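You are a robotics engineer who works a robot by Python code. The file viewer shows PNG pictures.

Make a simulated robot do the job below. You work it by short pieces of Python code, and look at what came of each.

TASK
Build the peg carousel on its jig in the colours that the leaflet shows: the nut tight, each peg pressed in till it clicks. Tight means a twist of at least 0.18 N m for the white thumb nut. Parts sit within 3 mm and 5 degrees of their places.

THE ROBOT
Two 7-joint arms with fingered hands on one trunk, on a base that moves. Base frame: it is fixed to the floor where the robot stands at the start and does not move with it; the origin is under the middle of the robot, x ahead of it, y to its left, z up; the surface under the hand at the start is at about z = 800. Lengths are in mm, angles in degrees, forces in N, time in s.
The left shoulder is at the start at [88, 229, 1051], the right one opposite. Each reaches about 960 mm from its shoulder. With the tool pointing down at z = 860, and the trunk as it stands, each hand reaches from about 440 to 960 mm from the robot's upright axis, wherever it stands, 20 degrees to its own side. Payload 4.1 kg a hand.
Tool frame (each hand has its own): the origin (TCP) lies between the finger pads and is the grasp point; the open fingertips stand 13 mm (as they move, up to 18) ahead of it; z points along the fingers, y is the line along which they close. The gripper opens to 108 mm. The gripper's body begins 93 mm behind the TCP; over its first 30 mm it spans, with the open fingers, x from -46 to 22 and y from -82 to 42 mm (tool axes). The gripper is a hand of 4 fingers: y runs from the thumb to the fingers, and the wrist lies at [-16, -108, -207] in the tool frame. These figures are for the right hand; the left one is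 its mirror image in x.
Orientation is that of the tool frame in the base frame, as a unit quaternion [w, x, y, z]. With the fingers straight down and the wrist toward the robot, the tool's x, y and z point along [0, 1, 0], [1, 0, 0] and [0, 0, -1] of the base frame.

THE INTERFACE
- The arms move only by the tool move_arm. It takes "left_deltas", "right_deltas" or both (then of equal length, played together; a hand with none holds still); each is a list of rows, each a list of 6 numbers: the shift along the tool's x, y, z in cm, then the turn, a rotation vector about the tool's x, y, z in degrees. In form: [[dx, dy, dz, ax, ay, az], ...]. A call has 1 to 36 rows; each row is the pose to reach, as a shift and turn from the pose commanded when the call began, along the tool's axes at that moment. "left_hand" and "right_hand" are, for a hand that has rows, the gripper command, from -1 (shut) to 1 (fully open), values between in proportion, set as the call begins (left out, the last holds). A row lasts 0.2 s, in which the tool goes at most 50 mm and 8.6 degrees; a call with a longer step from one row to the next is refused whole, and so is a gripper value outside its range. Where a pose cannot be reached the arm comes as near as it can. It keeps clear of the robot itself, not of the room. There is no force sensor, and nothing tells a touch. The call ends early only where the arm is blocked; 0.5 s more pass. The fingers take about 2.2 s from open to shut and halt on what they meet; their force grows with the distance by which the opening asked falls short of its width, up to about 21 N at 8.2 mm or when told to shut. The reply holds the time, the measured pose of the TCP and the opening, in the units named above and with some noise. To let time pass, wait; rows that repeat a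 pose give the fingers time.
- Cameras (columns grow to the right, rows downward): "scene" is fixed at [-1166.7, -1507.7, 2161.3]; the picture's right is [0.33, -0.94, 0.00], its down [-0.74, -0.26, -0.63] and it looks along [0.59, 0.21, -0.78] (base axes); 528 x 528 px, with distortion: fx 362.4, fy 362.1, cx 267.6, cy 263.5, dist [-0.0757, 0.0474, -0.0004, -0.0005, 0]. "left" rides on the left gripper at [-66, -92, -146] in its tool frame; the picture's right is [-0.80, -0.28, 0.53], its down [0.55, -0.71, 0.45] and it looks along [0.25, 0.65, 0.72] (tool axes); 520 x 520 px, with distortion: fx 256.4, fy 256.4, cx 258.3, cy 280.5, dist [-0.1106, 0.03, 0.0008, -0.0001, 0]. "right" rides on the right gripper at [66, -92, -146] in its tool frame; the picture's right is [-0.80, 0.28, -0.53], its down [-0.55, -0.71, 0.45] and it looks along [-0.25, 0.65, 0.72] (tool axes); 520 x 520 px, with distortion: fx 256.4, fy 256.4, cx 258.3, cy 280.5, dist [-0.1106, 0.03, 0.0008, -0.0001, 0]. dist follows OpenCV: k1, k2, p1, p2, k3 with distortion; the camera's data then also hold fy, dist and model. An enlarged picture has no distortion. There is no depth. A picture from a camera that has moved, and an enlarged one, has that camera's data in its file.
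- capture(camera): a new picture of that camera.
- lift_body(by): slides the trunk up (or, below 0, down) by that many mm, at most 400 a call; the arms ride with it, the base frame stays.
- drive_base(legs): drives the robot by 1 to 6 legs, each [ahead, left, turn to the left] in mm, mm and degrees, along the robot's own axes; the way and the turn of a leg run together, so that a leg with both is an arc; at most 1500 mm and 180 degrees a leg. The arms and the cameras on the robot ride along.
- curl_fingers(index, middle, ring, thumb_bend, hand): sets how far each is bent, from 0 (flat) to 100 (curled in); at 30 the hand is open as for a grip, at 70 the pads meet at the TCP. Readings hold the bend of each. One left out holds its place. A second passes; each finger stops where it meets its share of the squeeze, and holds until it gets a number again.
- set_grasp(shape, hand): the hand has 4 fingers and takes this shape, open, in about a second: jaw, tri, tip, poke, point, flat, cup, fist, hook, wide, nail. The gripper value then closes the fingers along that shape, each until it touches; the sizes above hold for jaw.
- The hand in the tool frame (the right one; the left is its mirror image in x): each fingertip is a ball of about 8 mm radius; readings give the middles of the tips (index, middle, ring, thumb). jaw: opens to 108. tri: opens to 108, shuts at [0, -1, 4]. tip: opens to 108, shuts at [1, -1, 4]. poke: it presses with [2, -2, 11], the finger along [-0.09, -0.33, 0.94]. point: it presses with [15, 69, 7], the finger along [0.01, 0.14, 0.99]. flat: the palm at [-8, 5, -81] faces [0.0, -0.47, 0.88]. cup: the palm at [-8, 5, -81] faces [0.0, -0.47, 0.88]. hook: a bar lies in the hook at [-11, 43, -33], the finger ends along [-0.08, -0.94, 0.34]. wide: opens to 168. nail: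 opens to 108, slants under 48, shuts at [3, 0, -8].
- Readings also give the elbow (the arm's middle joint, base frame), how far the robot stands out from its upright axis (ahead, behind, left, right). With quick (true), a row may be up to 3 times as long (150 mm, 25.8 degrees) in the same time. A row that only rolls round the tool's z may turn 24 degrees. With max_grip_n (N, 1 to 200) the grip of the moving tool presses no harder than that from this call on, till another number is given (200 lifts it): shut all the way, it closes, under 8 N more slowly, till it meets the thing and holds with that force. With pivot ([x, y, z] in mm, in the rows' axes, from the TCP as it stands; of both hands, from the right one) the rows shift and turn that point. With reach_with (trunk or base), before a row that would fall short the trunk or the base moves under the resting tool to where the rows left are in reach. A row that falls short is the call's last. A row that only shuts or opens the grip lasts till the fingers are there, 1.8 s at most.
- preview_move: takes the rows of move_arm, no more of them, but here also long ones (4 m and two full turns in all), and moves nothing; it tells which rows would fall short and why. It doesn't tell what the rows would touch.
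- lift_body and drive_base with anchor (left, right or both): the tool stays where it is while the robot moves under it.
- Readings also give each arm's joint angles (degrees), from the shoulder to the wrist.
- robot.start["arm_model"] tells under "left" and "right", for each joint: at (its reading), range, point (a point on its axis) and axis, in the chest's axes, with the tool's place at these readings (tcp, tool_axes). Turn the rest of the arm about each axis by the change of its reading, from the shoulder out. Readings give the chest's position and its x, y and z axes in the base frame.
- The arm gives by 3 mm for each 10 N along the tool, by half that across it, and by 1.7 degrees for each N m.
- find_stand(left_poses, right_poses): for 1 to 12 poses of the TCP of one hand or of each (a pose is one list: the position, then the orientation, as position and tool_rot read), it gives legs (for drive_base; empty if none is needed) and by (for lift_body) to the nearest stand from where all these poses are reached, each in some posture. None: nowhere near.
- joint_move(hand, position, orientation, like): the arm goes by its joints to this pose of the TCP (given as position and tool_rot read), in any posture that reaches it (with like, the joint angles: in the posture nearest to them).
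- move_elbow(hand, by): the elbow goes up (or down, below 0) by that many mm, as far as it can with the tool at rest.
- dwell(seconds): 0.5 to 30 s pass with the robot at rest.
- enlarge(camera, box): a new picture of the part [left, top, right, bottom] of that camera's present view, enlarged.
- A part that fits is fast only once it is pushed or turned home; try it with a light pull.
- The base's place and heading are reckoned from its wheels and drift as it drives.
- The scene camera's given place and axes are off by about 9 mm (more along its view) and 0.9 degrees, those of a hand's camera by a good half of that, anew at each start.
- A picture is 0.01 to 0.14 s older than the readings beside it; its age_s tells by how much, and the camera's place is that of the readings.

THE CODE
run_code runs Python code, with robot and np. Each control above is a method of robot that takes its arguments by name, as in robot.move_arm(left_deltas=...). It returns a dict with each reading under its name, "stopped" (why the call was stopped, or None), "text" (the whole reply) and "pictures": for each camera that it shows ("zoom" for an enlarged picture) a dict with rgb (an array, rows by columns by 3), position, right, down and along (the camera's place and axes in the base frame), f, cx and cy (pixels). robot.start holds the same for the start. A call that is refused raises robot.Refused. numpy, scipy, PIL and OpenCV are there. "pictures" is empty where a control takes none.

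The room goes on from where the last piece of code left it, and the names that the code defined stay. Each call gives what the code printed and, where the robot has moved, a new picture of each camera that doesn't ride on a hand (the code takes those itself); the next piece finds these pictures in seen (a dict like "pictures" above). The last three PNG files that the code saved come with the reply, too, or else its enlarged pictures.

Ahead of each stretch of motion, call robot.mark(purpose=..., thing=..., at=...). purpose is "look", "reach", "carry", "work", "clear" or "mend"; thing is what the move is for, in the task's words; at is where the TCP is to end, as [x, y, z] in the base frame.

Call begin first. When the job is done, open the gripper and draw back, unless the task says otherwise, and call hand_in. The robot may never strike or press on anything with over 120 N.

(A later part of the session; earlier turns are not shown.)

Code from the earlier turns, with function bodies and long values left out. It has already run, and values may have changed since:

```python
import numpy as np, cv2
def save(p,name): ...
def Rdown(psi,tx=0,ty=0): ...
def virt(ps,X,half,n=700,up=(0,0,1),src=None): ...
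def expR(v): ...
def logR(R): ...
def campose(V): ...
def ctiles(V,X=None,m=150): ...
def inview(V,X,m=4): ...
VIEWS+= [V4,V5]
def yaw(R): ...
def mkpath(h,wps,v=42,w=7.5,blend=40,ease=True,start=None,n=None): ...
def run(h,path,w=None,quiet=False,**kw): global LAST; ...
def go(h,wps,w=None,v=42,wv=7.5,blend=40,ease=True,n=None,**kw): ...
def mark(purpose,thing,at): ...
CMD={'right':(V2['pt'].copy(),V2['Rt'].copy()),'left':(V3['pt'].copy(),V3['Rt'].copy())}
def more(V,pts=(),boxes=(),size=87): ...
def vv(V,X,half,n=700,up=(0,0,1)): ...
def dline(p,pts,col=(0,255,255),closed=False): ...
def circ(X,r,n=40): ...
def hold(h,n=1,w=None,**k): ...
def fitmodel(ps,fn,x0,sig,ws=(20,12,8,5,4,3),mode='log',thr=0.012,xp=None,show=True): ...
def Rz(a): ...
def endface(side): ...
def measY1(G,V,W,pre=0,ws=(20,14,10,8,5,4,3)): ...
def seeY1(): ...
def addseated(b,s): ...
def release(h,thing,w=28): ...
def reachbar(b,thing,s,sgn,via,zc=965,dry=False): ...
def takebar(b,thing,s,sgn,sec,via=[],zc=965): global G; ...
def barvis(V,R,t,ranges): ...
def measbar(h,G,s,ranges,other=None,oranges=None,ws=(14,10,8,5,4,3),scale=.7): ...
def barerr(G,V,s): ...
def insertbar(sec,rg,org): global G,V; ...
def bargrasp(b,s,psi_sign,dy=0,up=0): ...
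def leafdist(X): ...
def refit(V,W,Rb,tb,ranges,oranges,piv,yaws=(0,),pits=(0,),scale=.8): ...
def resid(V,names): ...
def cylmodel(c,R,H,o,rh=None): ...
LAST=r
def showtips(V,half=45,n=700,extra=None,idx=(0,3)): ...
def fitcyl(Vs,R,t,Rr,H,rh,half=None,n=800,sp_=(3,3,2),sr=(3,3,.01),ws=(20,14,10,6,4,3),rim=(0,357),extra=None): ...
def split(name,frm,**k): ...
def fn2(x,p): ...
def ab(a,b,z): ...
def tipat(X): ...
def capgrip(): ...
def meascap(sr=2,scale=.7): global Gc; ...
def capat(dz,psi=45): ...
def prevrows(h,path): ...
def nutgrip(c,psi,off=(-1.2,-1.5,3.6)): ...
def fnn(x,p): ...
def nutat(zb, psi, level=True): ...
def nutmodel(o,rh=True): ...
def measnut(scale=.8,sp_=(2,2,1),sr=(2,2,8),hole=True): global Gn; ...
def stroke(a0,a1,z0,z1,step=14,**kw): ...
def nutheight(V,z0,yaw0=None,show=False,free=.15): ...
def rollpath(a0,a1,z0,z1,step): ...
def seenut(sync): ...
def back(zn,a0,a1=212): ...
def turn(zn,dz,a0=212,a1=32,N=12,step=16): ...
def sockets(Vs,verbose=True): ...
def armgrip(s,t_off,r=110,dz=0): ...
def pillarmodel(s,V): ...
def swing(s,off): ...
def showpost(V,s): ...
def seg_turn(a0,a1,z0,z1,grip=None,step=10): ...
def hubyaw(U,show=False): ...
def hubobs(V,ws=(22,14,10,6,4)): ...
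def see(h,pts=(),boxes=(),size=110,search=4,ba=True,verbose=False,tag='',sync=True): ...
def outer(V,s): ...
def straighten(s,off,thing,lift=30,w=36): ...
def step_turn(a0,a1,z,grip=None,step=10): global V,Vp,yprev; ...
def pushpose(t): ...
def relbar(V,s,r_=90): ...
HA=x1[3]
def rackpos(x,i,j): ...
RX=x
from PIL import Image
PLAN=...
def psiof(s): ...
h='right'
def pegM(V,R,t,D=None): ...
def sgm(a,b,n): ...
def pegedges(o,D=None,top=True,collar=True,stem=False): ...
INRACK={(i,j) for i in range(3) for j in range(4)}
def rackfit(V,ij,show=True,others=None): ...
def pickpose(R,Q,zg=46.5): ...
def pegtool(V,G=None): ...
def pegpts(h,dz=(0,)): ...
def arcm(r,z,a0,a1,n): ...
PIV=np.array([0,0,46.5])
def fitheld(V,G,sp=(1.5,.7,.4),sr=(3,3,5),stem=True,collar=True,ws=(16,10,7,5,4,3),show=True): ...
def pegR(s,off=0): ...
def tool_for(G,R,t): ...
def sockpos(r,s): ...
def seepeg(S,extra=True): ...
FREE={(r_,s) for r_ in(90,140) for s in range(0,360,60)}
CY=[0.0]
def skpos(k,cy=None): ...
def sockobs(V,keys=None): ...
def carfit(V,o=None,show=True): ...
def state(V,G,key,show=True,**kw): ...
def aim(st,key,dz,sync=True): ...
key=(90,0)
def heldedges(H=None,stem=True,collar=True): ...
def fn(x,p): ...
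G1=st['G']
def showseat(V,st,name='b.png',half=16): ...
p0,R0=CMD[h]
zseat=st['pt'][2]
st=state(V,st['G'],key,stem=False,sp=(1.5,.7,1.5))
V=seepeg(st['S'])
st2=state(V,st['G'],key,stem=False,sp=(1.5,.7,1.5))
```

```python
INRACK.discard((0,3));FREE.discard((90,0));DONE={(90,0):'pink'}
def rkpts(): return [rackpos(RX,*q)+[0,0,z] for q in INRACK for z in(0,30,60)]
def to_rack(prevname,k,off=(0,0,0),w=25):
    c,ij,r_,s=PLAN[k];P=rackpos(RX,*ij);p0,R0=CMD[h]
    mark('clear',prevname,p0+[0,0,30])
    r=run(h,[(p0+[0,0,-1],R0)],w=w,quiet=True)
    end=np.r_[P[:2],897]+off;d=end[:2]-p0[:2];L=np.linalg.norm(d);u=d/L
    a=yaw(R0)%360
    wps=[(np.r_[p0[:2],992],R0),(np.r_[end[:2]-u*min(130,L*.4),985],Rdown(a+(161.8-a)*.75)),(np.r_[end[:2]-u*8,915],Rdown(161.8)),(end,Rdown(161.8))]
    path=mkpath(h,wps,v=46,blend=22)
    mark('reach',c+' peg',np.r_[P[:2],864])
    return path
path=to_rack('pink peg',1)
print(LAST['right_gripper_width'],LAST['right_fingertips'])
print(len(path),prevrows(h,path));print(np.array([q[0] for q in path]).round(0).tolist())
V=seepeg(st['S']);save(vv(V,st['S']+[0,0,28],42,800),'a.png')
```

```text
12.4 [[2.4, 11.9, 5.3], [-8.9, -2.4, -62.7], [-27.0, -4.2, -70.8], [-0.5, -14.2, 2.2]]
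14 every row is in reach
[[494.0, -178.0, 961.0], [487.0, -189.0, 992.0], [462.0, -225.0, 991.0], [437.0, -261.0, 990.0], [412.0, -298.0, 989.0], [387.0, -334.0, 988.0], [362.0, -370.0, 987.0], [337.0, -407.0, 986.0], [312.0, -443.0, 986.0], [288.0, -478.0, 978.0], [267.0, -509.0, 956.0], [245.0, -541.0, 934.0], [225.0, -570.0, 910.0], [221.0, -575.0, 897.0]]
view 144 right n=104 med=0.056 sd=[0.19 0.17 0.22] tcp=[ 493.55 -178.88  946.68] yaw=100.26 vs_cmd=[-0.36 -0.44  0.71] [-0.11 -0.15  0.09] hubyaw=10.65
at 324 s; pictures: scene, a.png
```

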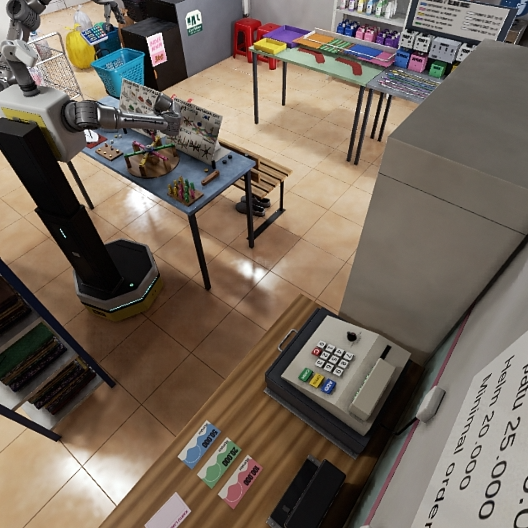

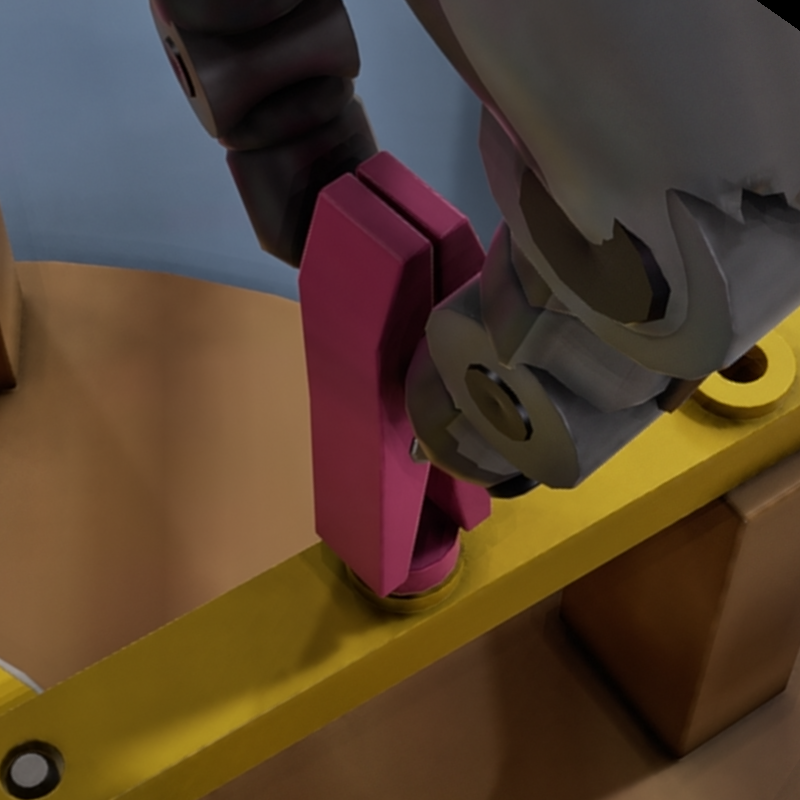

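```python
V=seepeg(st['S'])
def fitplaced(V,key,x=None,yaw0=0,show=True,half=36,top=True):
    if x is None:x,o=carfit(V,show=False);CY[0]=x[5]
    S=skpos(key)-x[:3]+[0,0,.0];R0=pegR(key[1],CY[0]);oc=campose(V)[1];best=None
    for y0 in([yaw0] if np.isscalar(yaw0) else yaw0):
        R=R0@Rz(y0);p=vv(V,S+[0,0,30],half,700);M,T=pegedges(R.T@(oc-S),top=top)
        def fn(y,p):
            Rr=R@expR(np.radians(y[3:]));return M@Rr.T+S+y[:3],T@Rr.T
        y,sd,inl=fitmodel([p],fn,np.zeros(6),np.r_[.3,.3,1,1,1,8],ws=(14,10,7,5,4,3))
        if best is None or inl[0]>best[2][0]:best=(y,sd,inl,y0,p)
    y,sd,inl,y0,p=best
    if show:print(key,'xyz',y[:3].round(2),'tilt',y[3:5].round(2),'yaw',round(y0+y[5],2),'sd',sd.round(2),'inl',np.round(inl,2),'caryaw',round(CY[0],2))
    return y,y0+y[5],p
y,yw,p=fitplaced(V,key,yaw0=[-20,-10,0,10,20]);save(p,'a.png');save(vv(V,st['S']+[0,0,28],42,800),'b.png')
```

```text
view 145 right n=104 med=0.054 sd=[0.19 0.17 0.22] tcp=[ 493.54 -178.89  946.69] yaw=100.26 vs_cmd=[-0.37 -0.44  0.72] [-0.11 -0.15  0.09] hubyaw=10.65
(90, 0) xyz [ 0.16 -0.05 -0.01] tilt [0.84 0.93] yaw 8.36 sd [0.09 0.21 0.41 0.2  0.13 0.39] inl [0.74] caryaw -1.13
at 324 s; pictures: a.png, b.png
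```

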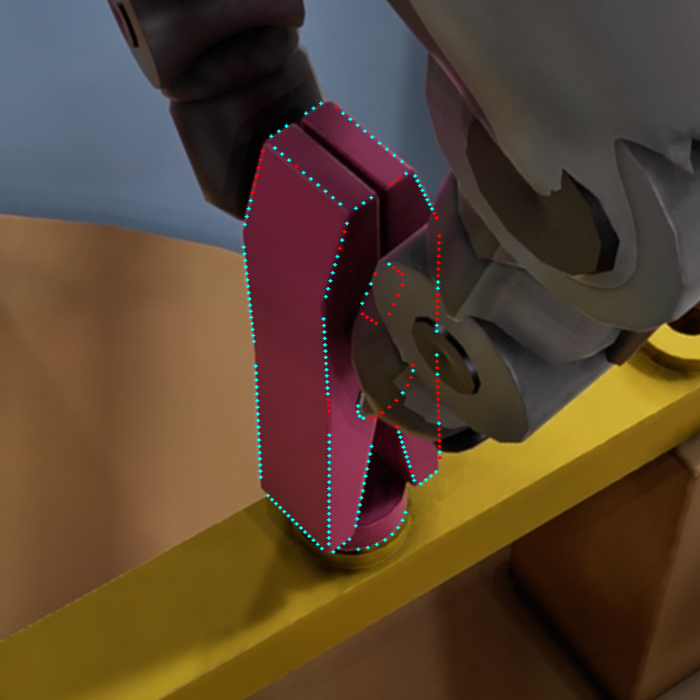

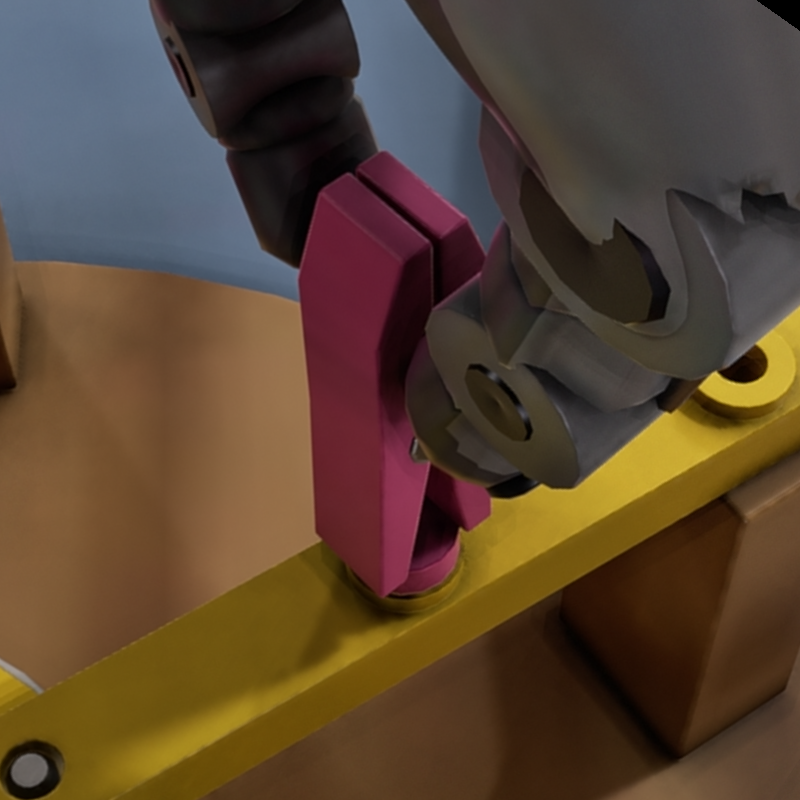

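```python
print(LAST['text'][:200],LAST['right_bend'])
ims=[]
for i in(141,142,143,145):
    U=VIEWS[i];ims.append(virt(ctiles(U),U['pt']+U['Rt']@[0,0,10],30,480,up=tuple(-U['Rt'][:,2]))['rgb']);print(U['r']['right_fingertips'],U['r']['right_bend'],U['r']['clock'])
Image.fromarray(np.hstack(ims)).save('a.png')
import dis,io
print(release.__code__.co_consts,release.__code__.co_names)
```

```text
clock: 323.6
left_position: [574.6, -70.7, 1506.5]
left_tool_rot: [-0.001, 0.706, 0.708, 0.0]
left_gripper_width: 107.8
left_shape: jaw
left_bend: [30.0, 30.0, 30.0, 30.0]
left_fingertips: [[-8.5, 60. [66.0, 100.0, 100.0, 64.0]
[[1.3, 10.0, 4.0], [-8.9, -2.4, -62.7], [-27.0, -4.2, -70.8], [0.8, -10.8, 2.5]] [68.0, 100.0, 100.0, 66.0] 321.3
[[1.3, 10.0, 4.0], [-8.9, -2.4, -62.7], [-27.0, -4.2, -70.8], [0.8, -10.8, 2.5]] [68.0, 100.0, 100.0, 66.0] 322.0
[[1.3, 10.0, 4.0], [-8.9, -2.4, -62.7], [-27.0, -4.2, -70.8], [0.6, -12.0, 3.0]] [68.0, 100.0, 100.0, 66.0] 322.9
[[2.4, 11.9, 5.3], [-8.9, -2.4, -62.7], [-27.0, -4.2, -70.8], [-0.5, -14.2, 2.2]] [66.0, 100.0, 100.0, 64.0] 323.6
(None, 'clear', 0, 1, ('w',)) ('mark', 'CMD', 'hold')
at 324 s; pictures: a.png
```

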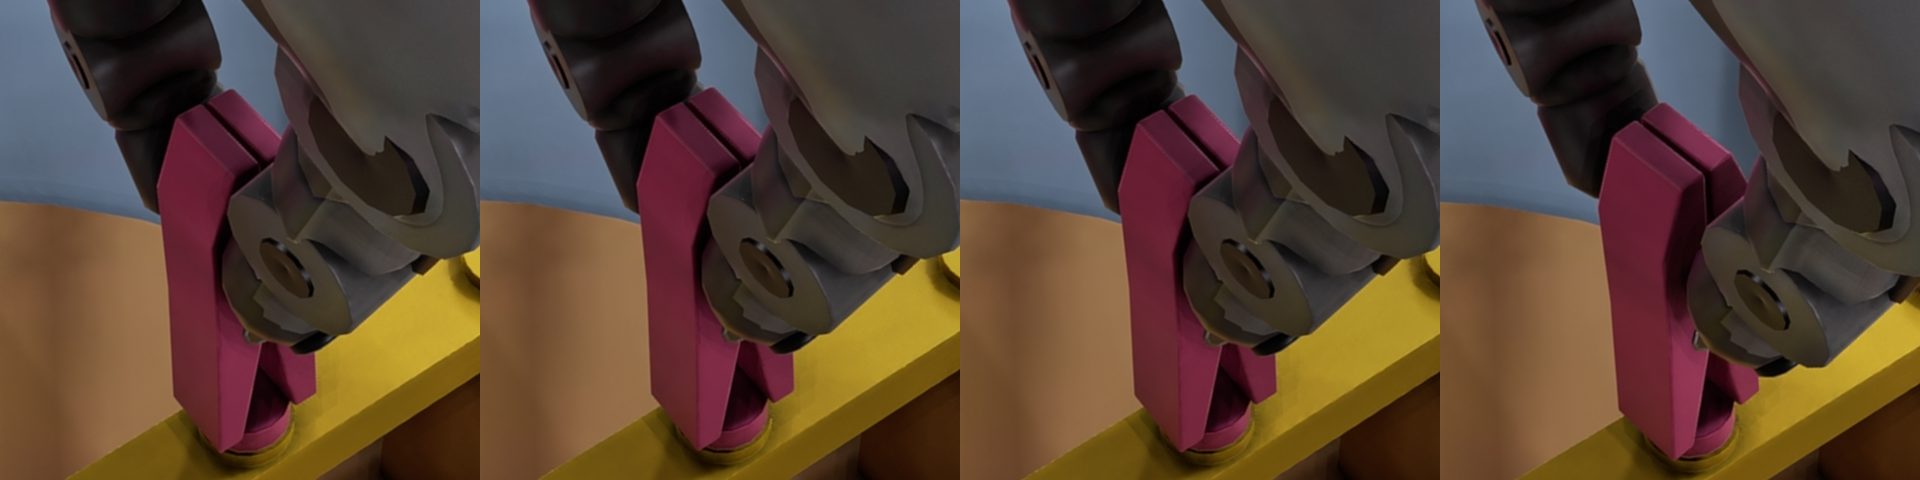

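```python
r=robot.preview_move(right_deltas=[[0,0,0,0,0,0]]);print(r['text'][:1500]);print(r.keys())
r=robot.capture(camera='right');print({k:v for k,v in r.items() if k not in('pictures',)})
```

```text
every row is in reach
right fingertips at the last pose, as now bent (base frame): [[490.0, -164.0, 942.0], [504.0, -182.0, 1009.0], [522.0, -180.0, 1015.0], [497.0, -195.0, 943.0]]
dict_keys(['stopped', 'text', 'every row is in reach', 'right fingertips at the last pose, as now bent (base frame)', 'pictures'])
{'stopped': None, 'text': 'taken', 'taken': ''}
at 324 s; pictures: scene
```

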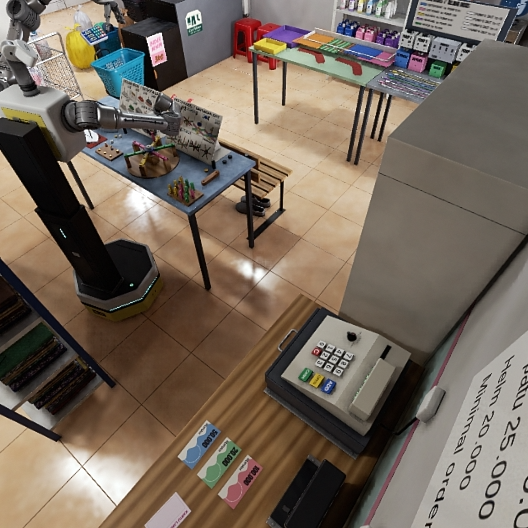

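```python
x,o=carfit(V,show=False)
Pp=skpos(key)-x[:3]+y[:3]+pegR(0,CY[0])@expR(np.radians([y[3],y[4],0]))@PIV
print('peg pinch pt in tool',V['Rt'].T@(Pp-V['pt']))
e=V['Rt'].T@(Pp-V['pt'])-[1.0,-0.6,0];e[2]=0;print(e)
p0,R0=CMD[h]
mark('mend','pink peg',p0)
T=(p0+R0@e,R0)
r=run(h,[T,T,T],w=0,max_grip_n=4)
V=seepeg(st['S']);y,yw,p=fitplaced(V,key,yaw0=[0,8],top=True);save(p,'a.png')
G,_,_,p=fitheld(V,(G1[0],G1[1]),stem=False,sp=(1.5,1,1.5),sr=(3,3,8));save(p,'b.png')
```

```text
peg pinch pt in tool [ 1.05 -0.74  3.89]
[ 0.05 -0.14  0.  ]
right t=325.4 stop=None p=[ 494.1 -179.7  945.9] err=[ 0.22 -1.11 -0.07] rot_err=[-0.06 -0.16  0.04] w=8.1 q=[50, 47, -59, 74, -72, 66, 101] tips=[0.6, 12.1, 5.0],[-0.1, -13.1, 2.5] chz=1339.0
view 146 right n=104 med=0.057 sd=[0.2  0.17 0.22] tcp=[ 493.53 -178.74  946.57] yaw=100.27 vs_cmd=[-0.35 -0.15  0.59] [-0.11 -0.14  0.1 ] hubyaw=10.62
(90, 0) xyz [0.11 0.01 0.08] tilt [1.61 0.94] yaw 8.12 sd [0.09 0.21 0.41 0.19 0.14 0.41] inl [0.68] caryaw -1.19
held: pinch pt [ 1.05 -0.02  4.26] origin [-0.13 -2.67 50.67] rot [ 3.36 -1.2  -8.8 ] inl [0.84] sd [0.28 0.46 0.61 0.26 0.19 0.41]
at 325 s; pictures: scene, a.png, b.png
```

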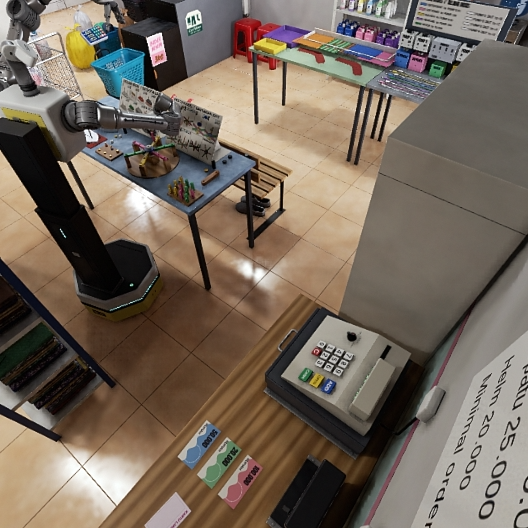

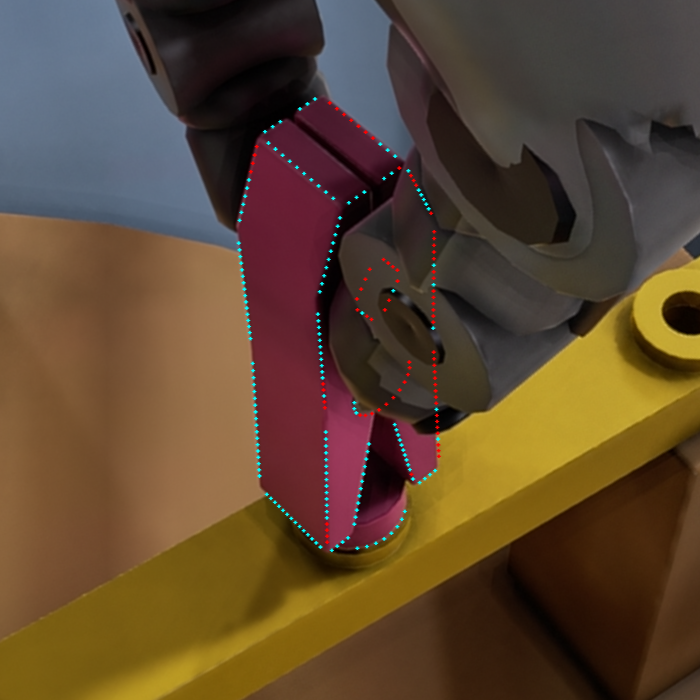

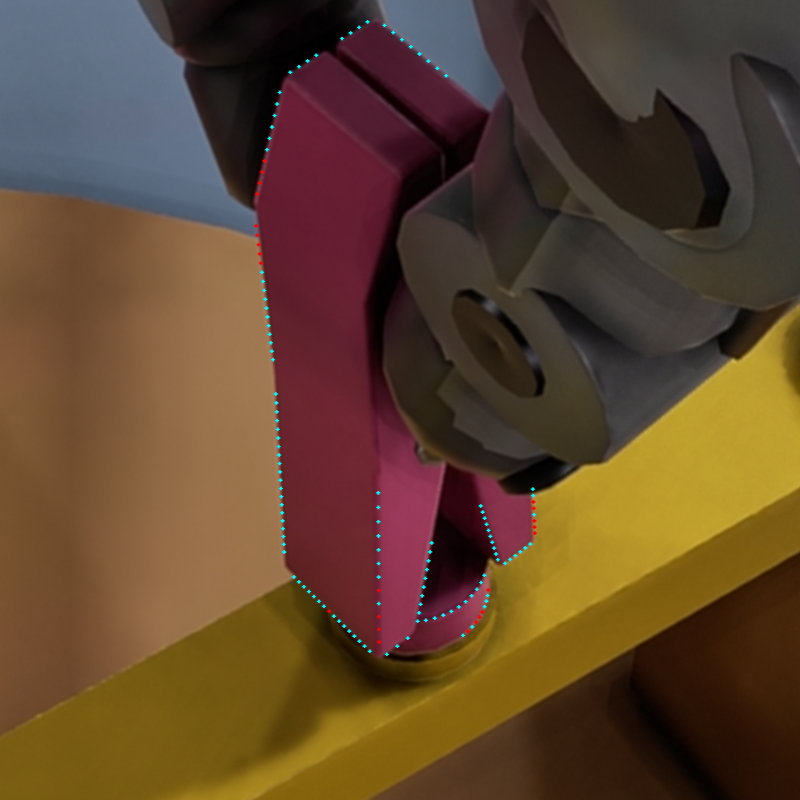

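```python
def turn_about(pose,c,deg,shift=(0,0,0)):
    R=Rz(deg);return (c+R@(pose[0]-c)+shift,R@pose[1])
p0,R0=CMD[h];c=p0+R0@[1.0,-0.6,0];tan=Rz(HA)@[0,1,0]
r=run(h,[turn_about((p0,R0),c,-4,tan*.6),turn_about((p0,R0),c,-8,tan*1.2)])
V=seepeg(st['S']);y,yw,p=fitplaced(V,key,yaw0=[0,5],top=True)
G,_,_,p=fitheld(V,G,stem=False,sp=(1.5,1,1.5),sr=(3,3,8));save(p,'b.png')
if abs(yw)<3:
    r=hold(h,1,w=25)
    V=seepeg(st['S']);y,yw,p=fitplaced(V,key,yaw0=[-6,0,6],top=True);save(p,'a.png')
```

```text
right t=326.3 stop=None p=[ 492.9 -177.5  945.3] err=[-0.84  0.05 -0.67] rot_err=[-0.12 -0.15 -0.11] w=8.2 q=[48, 48, -59, 77, -74, 60, 110] tips=[0.8, 11.0, 5.3],[-0.1, -13.1, 2.5] chz=1339.0
view 147 right n=104 med=0.023 sd=[0.18 0.16 0.24] tcp=[ 493.08 -177.33  946.51] yaw=91.98 vs_cmd=[-0.65  0.22  0.54] [-0.1   0.12 -0.18] hubyaw=10.83
(90, 0) xyz [-0.13  0.19  0.46] tilt [1.59 1.48] yaw 3.46 sd [0.12 0.2  0.42 0.19 0.16 0.4 ] inl [0.61] caryaw -0.97
held: pinch pt [ 0.81 -0.1   4.69] origin [-1.02 -3.51 51.03] rot [  4.42  -1.82 -11.85] inl [0.85] sd [0.33 0.45 0.63 0.26 0.2  0.41]
at 326 s; pictures: scene, b.png
```

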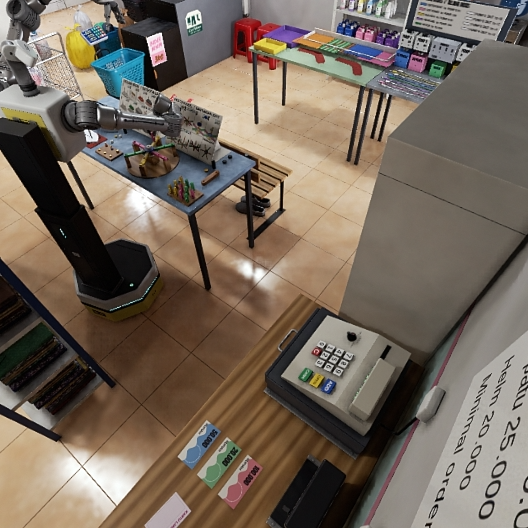

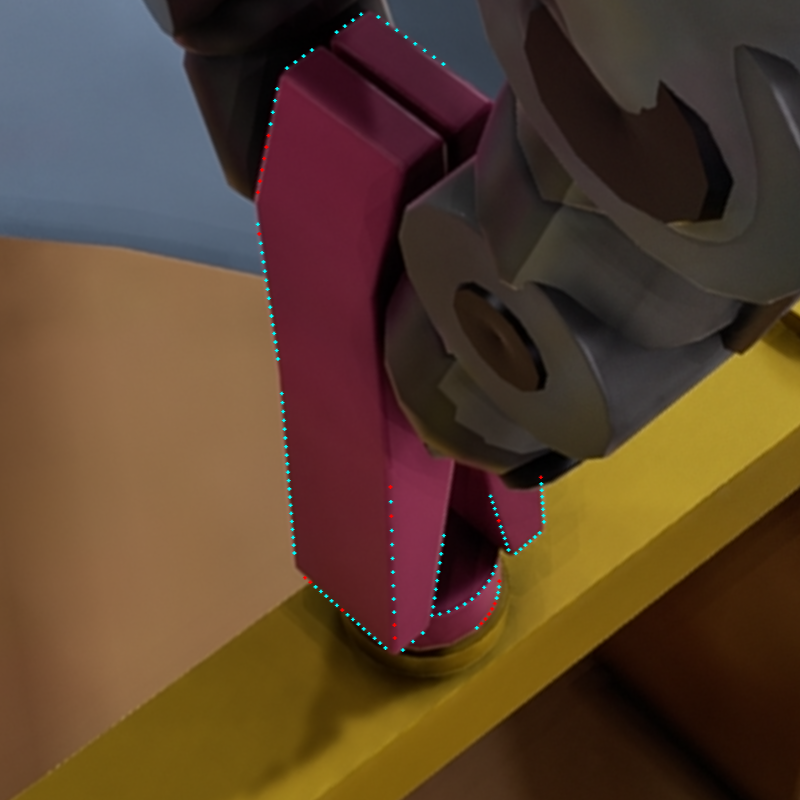

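```python
p0,R0=CMD[h];c=p0+R0@[0.8,-0.4,0];rad=Rz(HA)@[1,0,0]
r=run(h,[turn_about((p0,R0),c,-3.5,rad*.9-tan*.5)])
V=seepeg(st['S']);y,yw,p=fitplaced(V,key,yaw0=[0,5],top=True)
mark('clear','pink peg',p0+[0,0,40])
r=hold(h,1,w=25)
V=seepeg(st['S']);y,yw,p=fitplaced(V,key,yaw0=[-6,0,6],top=True);save(p,'a.png')
```

```text
right t=327.0 stop=None p=[ 493.1 -178.   945.2] err=[-1.64 -0.1  -0.77] rot_err=[-0.02  0.14 -0.05] w=8.2 q=[48, 49, -59, 79, -75, 58, 113] tips=[0.8, 11.0, 5.3],[-0.1, -13.1, 2.5] chz=1339.0
view 148 right n=104 med=0.023 sd=[0.17 0.16 0.24] tcp=[ 493.22 -177.7   946.35] yaw=88.66 vs_cmd=[-1.52  0.2   0.37] [0.04 0.26 0.  ] hubyaw=10.76
(90, 0) xyz [-0.02  0.12  0.42] tilt [1.69 1.44] yaw -0.08 sd [0.13 0.19 0.43 0.22 0.16 0.41] inl [0.66] caryaw -1.06
right t=328.9 stop=None p=[ 493.9 -179.5  945.9] err=[-0.84 -1.6  -0.07] rot_err=[-0.02  0.14 -0.16] w=21.6 q=[48, 49, -59, 79, -75, 58, 113] tips=[-0.1, 19.9, 4.5],[-0.8, -21.1, 2.7] chz=1339.0
view 149 right n=104 med=0.028 sd=[0.17 0.16 0.24] tcp=[ 493.45 -177.88  946.37] yaw=88.62 vs_cmd=[-1.3   0.03  0.4 ] [ 0.06  0.26 -0.04] hubyaw=10.76
(90, 0) xyz [0.12 0.06 0.18] tilt [2.19 1.39] yaw -1.13 sd [0.12 0.18 0.4  0.18 0.15 0.41] inl [0.77] caryaw -1.05
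at 329 s; pictures: scene, a.png
```

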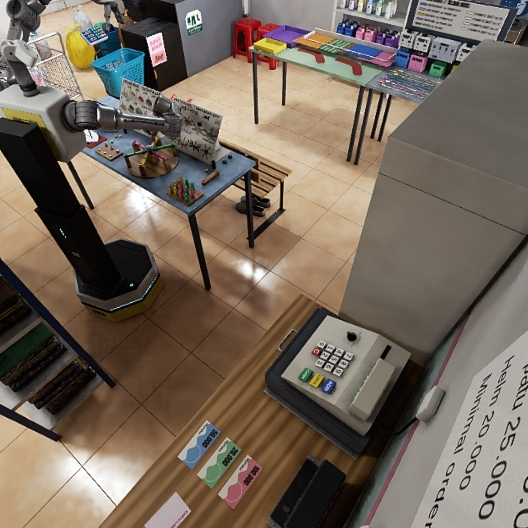

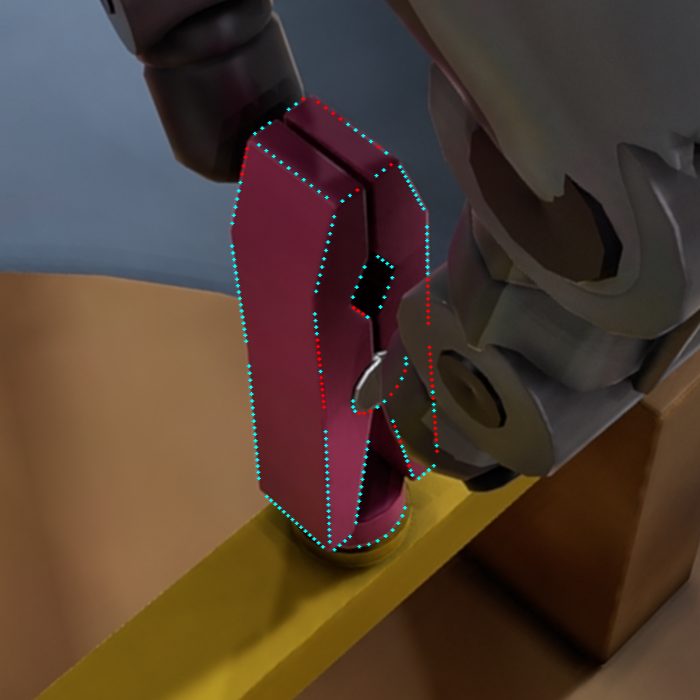

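```python
def rack_path(k,off=(0,0,0)):
    c,ij,r_,s=PLAN[k];P=rackpos(RX,*ij);p0,R0=CMD[h]
    end=np.r_[P[:2],897]+off;d=end[:2]-p0[:2];L=np.linalg.norm(d);u=d/L;a=yaw(R0)%360
    wps=[(np.r_[p0[:2],994],R0),(np.r_[end[:2]-u*min(120,L*.4),985],Rdown(a+(161.8-a)*.75)),(np.r_[end[:2]-u*8,918],Rdown(161.8)),(end,Rdown(161.8))]
    return mkpath(h,wps,v=46,blend=18)
def hover_rack(k,off=(0,0,0),w=25):
    global V
    c,ij,r_,s=PLAN[k];path=rack_path(k,off);t=prevrows(h,path);assert t.startswith('every row'),t
    mark('reach',c+' peg',np.r_[rackpos(RX,*ij)[:2],864])
    r=run(h,path,w=w,max_grip_n=200);assert r['stopped'] is None
    V=see(h,pts=rkpts(),sync=False)
    R,Q,ps=rackfit(V,ij);T=pickpose(R,Q);print('move',(T[0]-V['pt']).round(2),'yaw',round(yaw(T[1]),2));save(ps[0],'a.png')
    return T
PC=np.array([0.9,-0.6,3.3])
print(np.array([q[0] for q in rack_path(1)]).round(0).tolist())
T=hover_rack(1)
```

```text
[[495.0, -178.0, 961.0], [488.0, -187.0, 994.0], [463.0, -224.0, 993.0], [438.0, -260.0, 992.0], [413.0, -297.0, 990.0], [387.0, -334.0, 989.0], [362.0, -370.0, 988.0], [337.0, -407.0, 987.0], [312.0, -444.0, 986.0], [287.0, -480.0, 982.0], [265.0, -511.0, 960.0], [244.0, -543.0, 937.0], [224.0, -571.0, 911.0], [221.0, -575.0, 897.0]]
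right t=332.2 stop=None p=[ 219.7 -574.1  895.9] err=[-1.47  1.1  -1.1 ] rot_err=[-0.03 -0.16 -0.03] w=21.6 q=[21, 85, -58, 85, -77, 87, 18] tips=[-0.1, 19.9, 4.5],[-0.8, -21.1, 2.7] chz=1340.3
view 150 right n=1 med=0.009 sd=[0.26 0.34 0.67] tcp=[ 219.44 -575.57  896.16] yaw=161.92 vs_cmd=[-1.73 -0.38 -0.84] [-0.23  0.02  0.12] hubyaw=0.00
rack [(0, 2), (1, 2), (1, 3), (0, 0), (2, 2)] off [ 0.   -0.24  0.36] sd [0.16 0.17 0.27] own [-0.01  0.08  0.   -0.11  1.04] inl [0.83 0.75 0.71 0.81 0.84]
move [  1.44   1.34 -32.  ] yaw 162.86
at 332 s; pictures: scene, a.png
```

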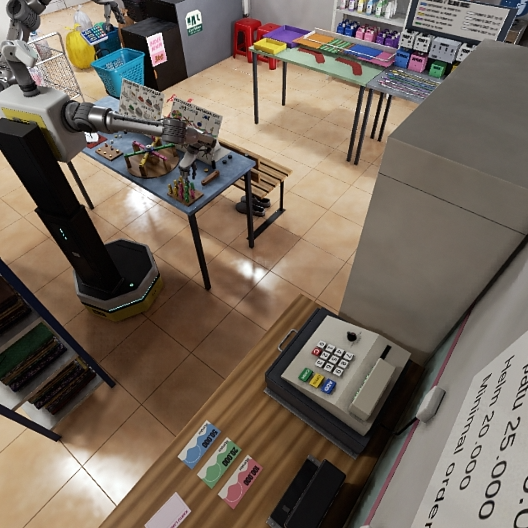

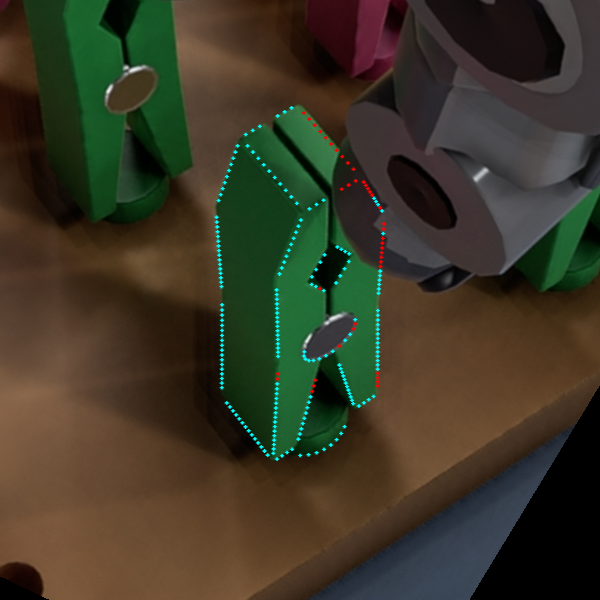

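```python
def grab(k,T):
    global V,G
    c,ij,r_,s=PLAN[k]
    CMD[h]=(V['pt'].copy(),V['Rt'].copy())
    r=go(h,[(T[0]+[0,0,20],T[1]),T],v=16,blend=6)
    V=see(h,pts=rkpts(),sync=False);R,Q,ps=rackfit(V,ij)
    e=V['Rt'].T@(Q+R@PIV-V['pt']);print('pinch point in tool',e.round(2))
    assert abs(e[0]-PC[0])<2.5 and abs(e[1]-PC[1])<2.5,'off centre'
    d=np.r_[(e-PC)[:2],0]
    if np.linalg.norm(d)>0.9:
        p0,R0=CMD[h];T2=(p0+R0@d,R0);r=run(h,[T2]*3,w=0,max_grip_n=200);e=e-d
    else:r=hold(h,3,w=0,max_grip_n=200)
    V=see(h,pts=rkpts(),sync=False)
    G,R,t,p=fitheld(V,(np.diag([1.,-1,-1]),np.r_[e[:2],e[2]+46.5]),sp=(1,1,.25),stem=False,collar=False);save(p,'a.png')
    INRACK.discard(ij)
    return G
G=grab(1,T)
```

```text
right t=333.2 stop=None p=[ 222.8 -573.4  863.8] err=[ 1.92  0.84 -0.36] rot_err=[ 0.    0.   -0.42] w=21.6 q=[21, 81, -59, 81, -80, 86, 16] tips=[-0.1, 19.9, 4.5],[-0.8, -21.1, 2.7] chz=1340.3
view 151 right n=1 med=0.009 sd=[0.22 0.33 0.67] tcp=[ 220.83 -573.81  864.45] yaw=162.62 vs_cmd=[-0.05  0.42  0.29] [-0.09  0.17 -0.24] hubyaw=0.00
rack [(0, 2), (1, 2), (1, 3), (0, 0), (2, 2)] off [ 0.32 -0.06  0.14] sd [0.16 0.16 0.23] own [-0.06  0.05 -0.19 -0.    1.16] inl [0.78 0.59 0.85 0.83 0.73]
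pinch point in tool [ 1.14 -1.15  3.81]
right t=335.1 stop=None p=[ 222.4 -573.6  863.8] err=[ 1.52  0.64 -0.36] rot_err=[-0.09 -0.07 -0.35] w=4.2 q=[21, 81, -59, 81, -80, 86, 16] tips=[1.3, 8.1, 4.5],[0.2, -13.6, 2.9] chz=1340.3
view 152 right n=1 med=0.008 sd=[0.22 0.33 0.67] tcp=[ 220.54 -574.03  864.45] yaw=162.63 vs_cmd=[-0.34  0.21  0.3 ] [-0.12  0.14 -0.22] hubyaw=0.00
held: pinch pt [ 0.82 -2.08  3.83] origin [ 0.11 -1.48 50.32] rot [-0.71 -0.9  -3.63] inl [0.82] sd [0.11 0.19 0.23 0.18 0.12 0.43]
at 335 s; pictures: scene, a.png
```

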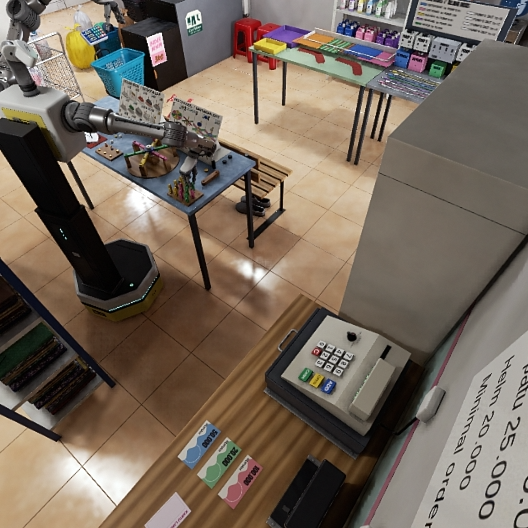

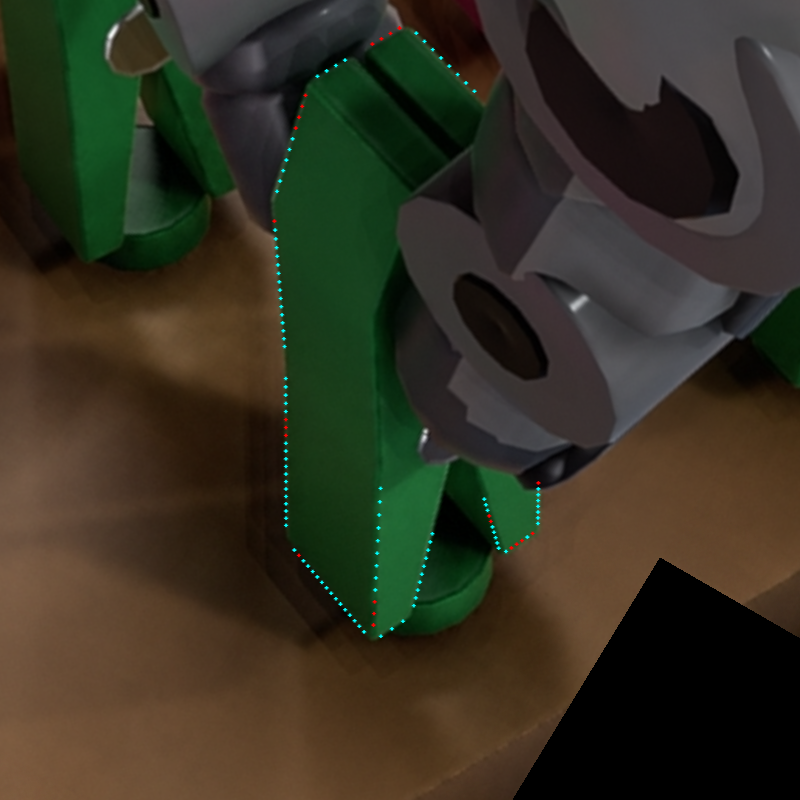

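```python
def corr(G):
    c=HEc;u=c-G[1];return (G[0],G[1]+1.1*u/np.linalg.norm(u))
HEc=V['Rt'].T@(campose(V)[1]-V['pt'])
def state(V,G,key,show=True,**kw):
    x,o=carfit(V,show=False);CY[0]=x[5];c=campose(V)[1];dR=expR(np.radians([x[3],x[4],0]))
    Rt=dR@V['Rt'];pt=c+x[:3]+dR@(V['pt']-c)
    G,_,_,p=fitheld(V,G,show=show,**kw);Gc=corr(G)
    S=skpos(key) if key not in o else (o[key]*.7+skpos(key)*.3)
    R,t=Rt@Gc[0],pt+Rt@Gc[1];Ra=Rz(HA+key[1])
    st=dict(pt=pt,Rt=Rt,G=G,Gc=Gc,S=S,R=R,t=t,p=p,x=x,o=o,e=Ra.T@(t+R@[0,0,-7.5]-S),rot=np.degrees(logR(Ra.T@R@pegR(key[1],CY[0]).T@Ra)))
    u=(c-S);u=u/u[2];st['gap']=(t-S)[2]-((t-S)[:2]-(R@[0,0,1])[:2]*(t-S)[2])@u[:2]/(u[:2]@u[:2])
    if show:
        res=[np.linalg.norm((o[k]-skpos(k))[:2]) for k in o]
        print(f"n={len(o)} own={key in o} maxres={max(res) if res else -1:.2f} d={x[:3].round(2)} caryaw={x[5]:.2f} tcp-cmd={(pt-CMD[h][0]).round(2)} tcp-read={(pt-LAST[h+'_position']).round(2)}")
        print(' stem-socket (rad,tan,z)',st['e'].round(2),'collar gap',round((t-S)[2],2),'if centred',round(st['gap'],2),'peg tilt/yaw',st['rot'].round(2))
    return st
def aim(st,key,dz,sync=True):
    if sync:CMD[h]=(st['pt'].copy(),st['Rt'].copy())
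    return tool_for(st['Gc'],pegR(key[1],CY[0]),st['S']+[0,0,dz])
def carry_path(k,G,zc,off=(0,0,0),via=None):
    c,ij,r_,s=PLAN[k];S=skpos((r_,s));p0,R0=CMD[h]
    T=tool_for(corr(G),pegR(s,CY[0]),S+[0,0,21]+off)
    first=[(p0+[0,0,z],R0) for z in(3,12,32)]
    d=T[0][:2]-p0[:2];L=np.linalg.norm(d);u=d/L
    Rm=lambda f:expR(logR(T[1]@R0.T)*f)@R0
    wps=[(np.r_[p0[:2],952],R0),(np.r_[p0[:2]+u*min(110,L*.35),zc],Rm(.3))]
    if via is not None:wps+=[(np.r_[via,zc],Rm(.75))]
    wps+=[(np.r_[T[0][:2]-u*(12 if zc<1010 else 2),zc],T[1]),T]
    return first+mkpath(h,wps,v=44,blend=20,start=first[-1])
def predG(G):
    R=expR(np.radians([1.6,0,0]))@G[0];pp=G[1]+G[0]@PIV;return R,pp-R@PIV
Gp=predG(G);path=carry_path(1,Gp,995)
print(len(path),prevrows(h,path));print(np.array([q[0] for q in path]).round(0).tolist())
```

```text
18 every row is in reach
[[221.0, -574.0, 867.0], [221.0, -574.0, 876.0], [221.0, -574.0, 896.0], [221.0, -574.0, 911.0], [222.0, -571.0, 951.0], [238.0, -536.0, 969.0], [255.0, -499.0, 984.0], [272.0, -461.0, 995.0], [290.0, -422.0, 995.0], [308.0, -382.0, 995.0], [326.0, -343.0, 995.0], [344.0, -303.0, 995.0], [362.0, -264.0, 995.0], [380.0, -224.0, 995.0], [398.0, -184.0, 995.0], [416.0, -145.0, 995.0], [429.0, -114.0, 980.0], [432.0, -109.0, 967.0]]
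at 335 s; pictures: scene
```

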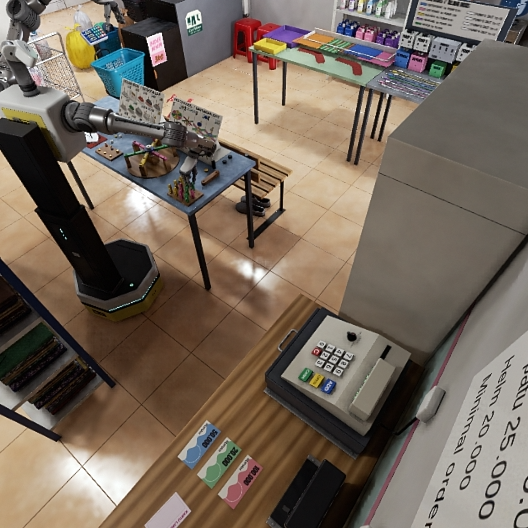

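```python
def carry_path(k,G,zc,off=(0,0,0),via=None):
    c,ij,r_,s=PLAN[k];S=skpos((r_,s));p0,R0=CMD[h]
    T=tool_for(corr(G),pegR(s,CY[0]),S+[0,0,21]+off)
    first=[(p0+[0,0,4],R0)]
    d=T[0][:2]-p0[:2];L=np.linalg.norm(d);u=d/L
    Rm=lambda f:expR(logR(T[1]@R0.T)*f)@R0
    wps=[(np.r_[p0[:2],958],R0),(np.r_[p0[:2]+u*min(110,L*.35),zc],Rm(.3))]
    if via is not None:wps+=[(np.r_[via,zc],Rm(.75))]
    wps+=[(np.r_[T[0][:2]-u*(12 if zc<1010 else 2),zc],T[1]),T]
    return first+mkpath(h,wps,v=44,blend=20,start=first[-1])
def carry(k,Gp,zc,off=(0,0,0),via=None):
    global V,st,key
    c,ij,r_,s=PLAN[k];key=(r_,s);path=carry_path(k,Gp,zc,off,via);t=prevrows(h,path);assert t.startswith('every row'),t
    mark('carry',c+' peg',np.r_[skpos(key)[:2],946])
    r=run(h,path);assert r['stopped'] is None
    V=seepeg(skpos(key));st=state(V,Gp,key,sp=(1.5,1,.3));save(st['p'],'a.png');save(V['full'],'c.png')
def showaim(V,st,name='b.png'):
    q=vv(V,st['S']+[0,0,4],16,600);dline(q,circ(st['S']-st['x'][:3],3.4),closed=True);save(q,name)
carry(1,Gp,995);showaim(V,st)
```

```text
right t=339.0 stop=None p=[ 433.2 -107.7  968.9] err=[1.38 1.34 1.85] rot_err=[ 0.12  0.01 -0.36] w=4.2 q=[60, 32, -63, 68, -77, 97, 68] tips=[1.3, 8.1, 4.5],[0.2, -13.6, 2.9] chz=1340.1
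view 153 right n=100 med=0.009 sd=[0.37 0.23 0.66] tcp=[ 433.69 -108.77  969.31] yaw=156.94 vs_cmd=[1.88 0.27 2.26] [ 0.12 -0.04 -0.16] hubyaw=10.87
held: pinch pt [ 1.   -2.21  3.88] origin [-0.39 -2.13 50.36] rot [-0.07 -1.72 -2.23] inl [0.88] sd [0.14 0.2  0.27 0.13 0.1  0.35]
n=8 own=True maxres=0.19 d=[ 0.5  -0.27  1.14] caryaw=-0.91 tcp-cmd=[2.3  0.   3.43] tcp-read=[ 0.92 -1.34  1.58]
 stem-socket (rad,tan,z) [ 1.45 -1.68 16.89] collar gap 24.39 if centred 24.24 peg tilt/yaw [ 0.92 -1.02 -1.73]
at 339 s; pictures: scene, a.png, c.png, b.png
```

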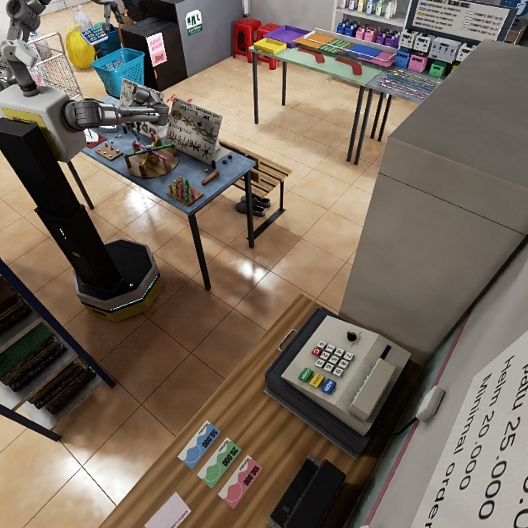

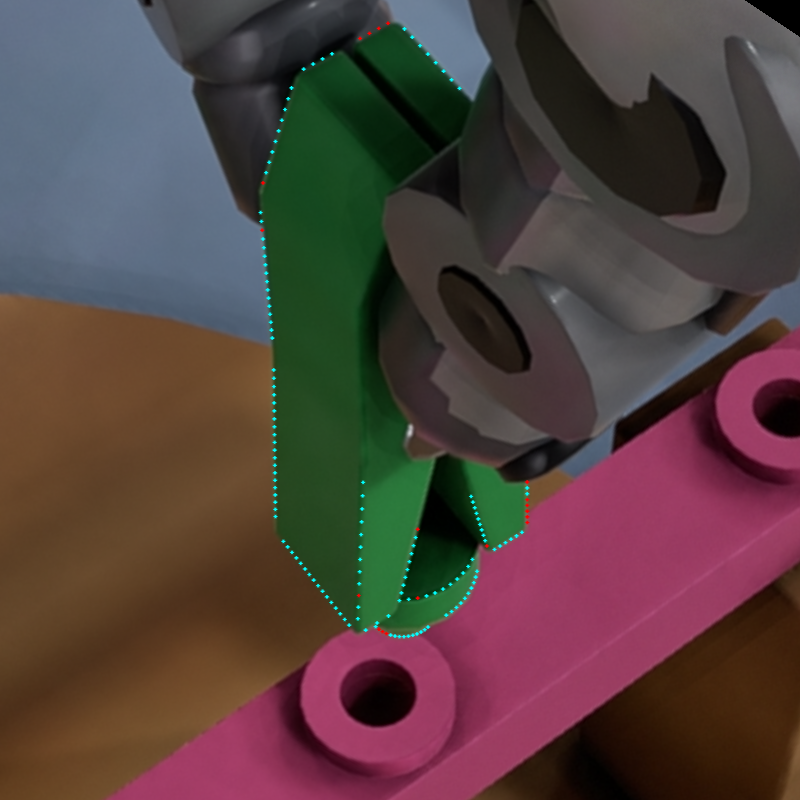

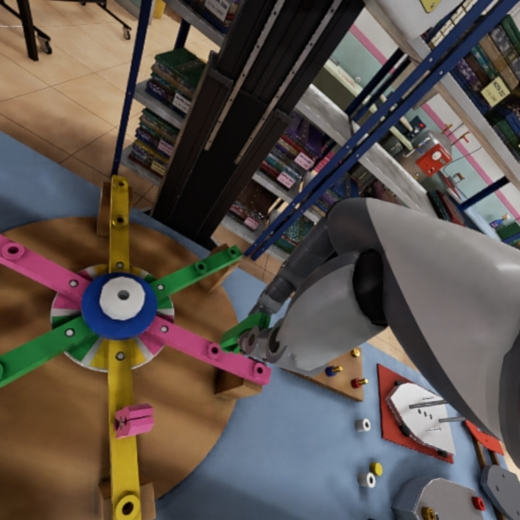

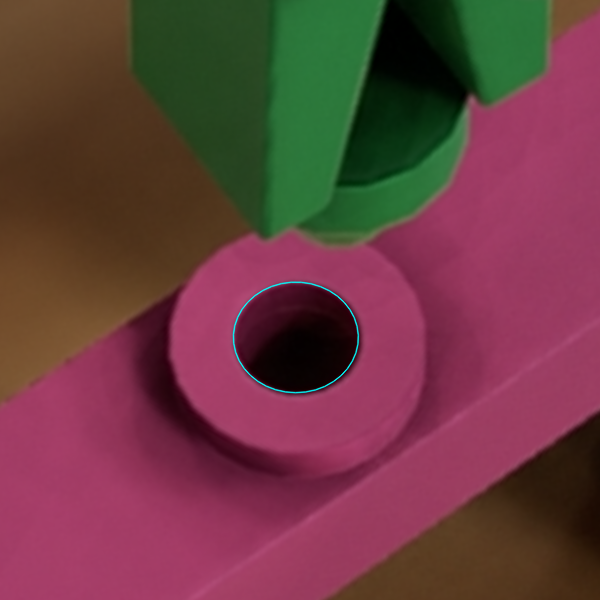

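```python
def checkplaced(V,keys=None,x=None,name='c.png'):
    ims=[];out={}
    for k in (keys or DONE):
        S=skpos(k)
        if inview(V,S+[0,0,60]) and inview(V,S):
            more(V,[S+[dx,dy,z] for z in(0,30,62) for dx in(-9,9) for dy in(-9,9)])
            y,yw,p=fitplaced(V,k,x=x,yaw0=[0]);ims.append(cv2.resize(p['rgb'],(480,480),interpolation=cv2.INTER_AREA));out[k]=(y,yw)
    if ims:
        while len(ims)>4 and len(ims)%4:ims.append(np.zeros_like(ims[0]))
        Image.fromarray(np.vstack([np.hstack(ims[i:i+4]) for i in range(0,len(ims),4)])).save(name)
    return out
_=checkplaced(V,x=st['x'])
def lower():
    global V,st
    T=aim(st,key,11.5);r=go(h,[T],n=2);V=seepeg(st['S']);st=state(V,st['G'],key,sp=(1.5,1,.2));save(st['p'],'a.png');showaim(V,st)
lower()
```

```text
(90, 0) xyz [-0.06 -0.01  0.31] tilt [-0.11  0.66] yaw 2.27 sd [0.13 0.11 0.8  0.14 0.19 0.72] inl [0.34] caryaw -0.91
right t=339.9 stop=None p=[ 431.5 -107.9  956.2] err=[ 0.04  0.79 -1.34] rot_err=[ 0.16 -0.01 -0.36] w=4.2 q=[59, 31, -65, 68, -79, 97, 67] tips=[1.3, 8.1, 4.5],[0.2, -13.6, 2.9] chz=1339.3
view 154 right n=100 med=0.003 sd=[0.37 0.21 0.65] tcp=[ 431.41 -107.93  957.45] yaw=158.40 vs_cmd=[-0.05  0.77 -0.09] [-0.01  0.23 -0.26] hubyaw=10.81
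held: pinch pt [ 1.   -2.22  3.91] origin [-0.35 -2.27 50.39] rot [ 0.09 -1.67 -2.06] inl [0.83] sd [0.09 0.14 0.19 0.12 0.09 0.36]
n=6 own=False maxres=0.15 d=[-0.28 -0.22 -0.43] caryaw=-0.98 tcp-cmd=[-0.28  0.54 -0.55] tcp-read=[-0.32 -0.26  0.79]
 stem-socket (rad,tan,z) [0.33 0.59 3.42] collar gap 10.92 if centred 12.19 peg tilt/yaw [ 0.04  0.13 -0.36]
at 340 s; pictures: scene, c.png, a.png, b.png
```

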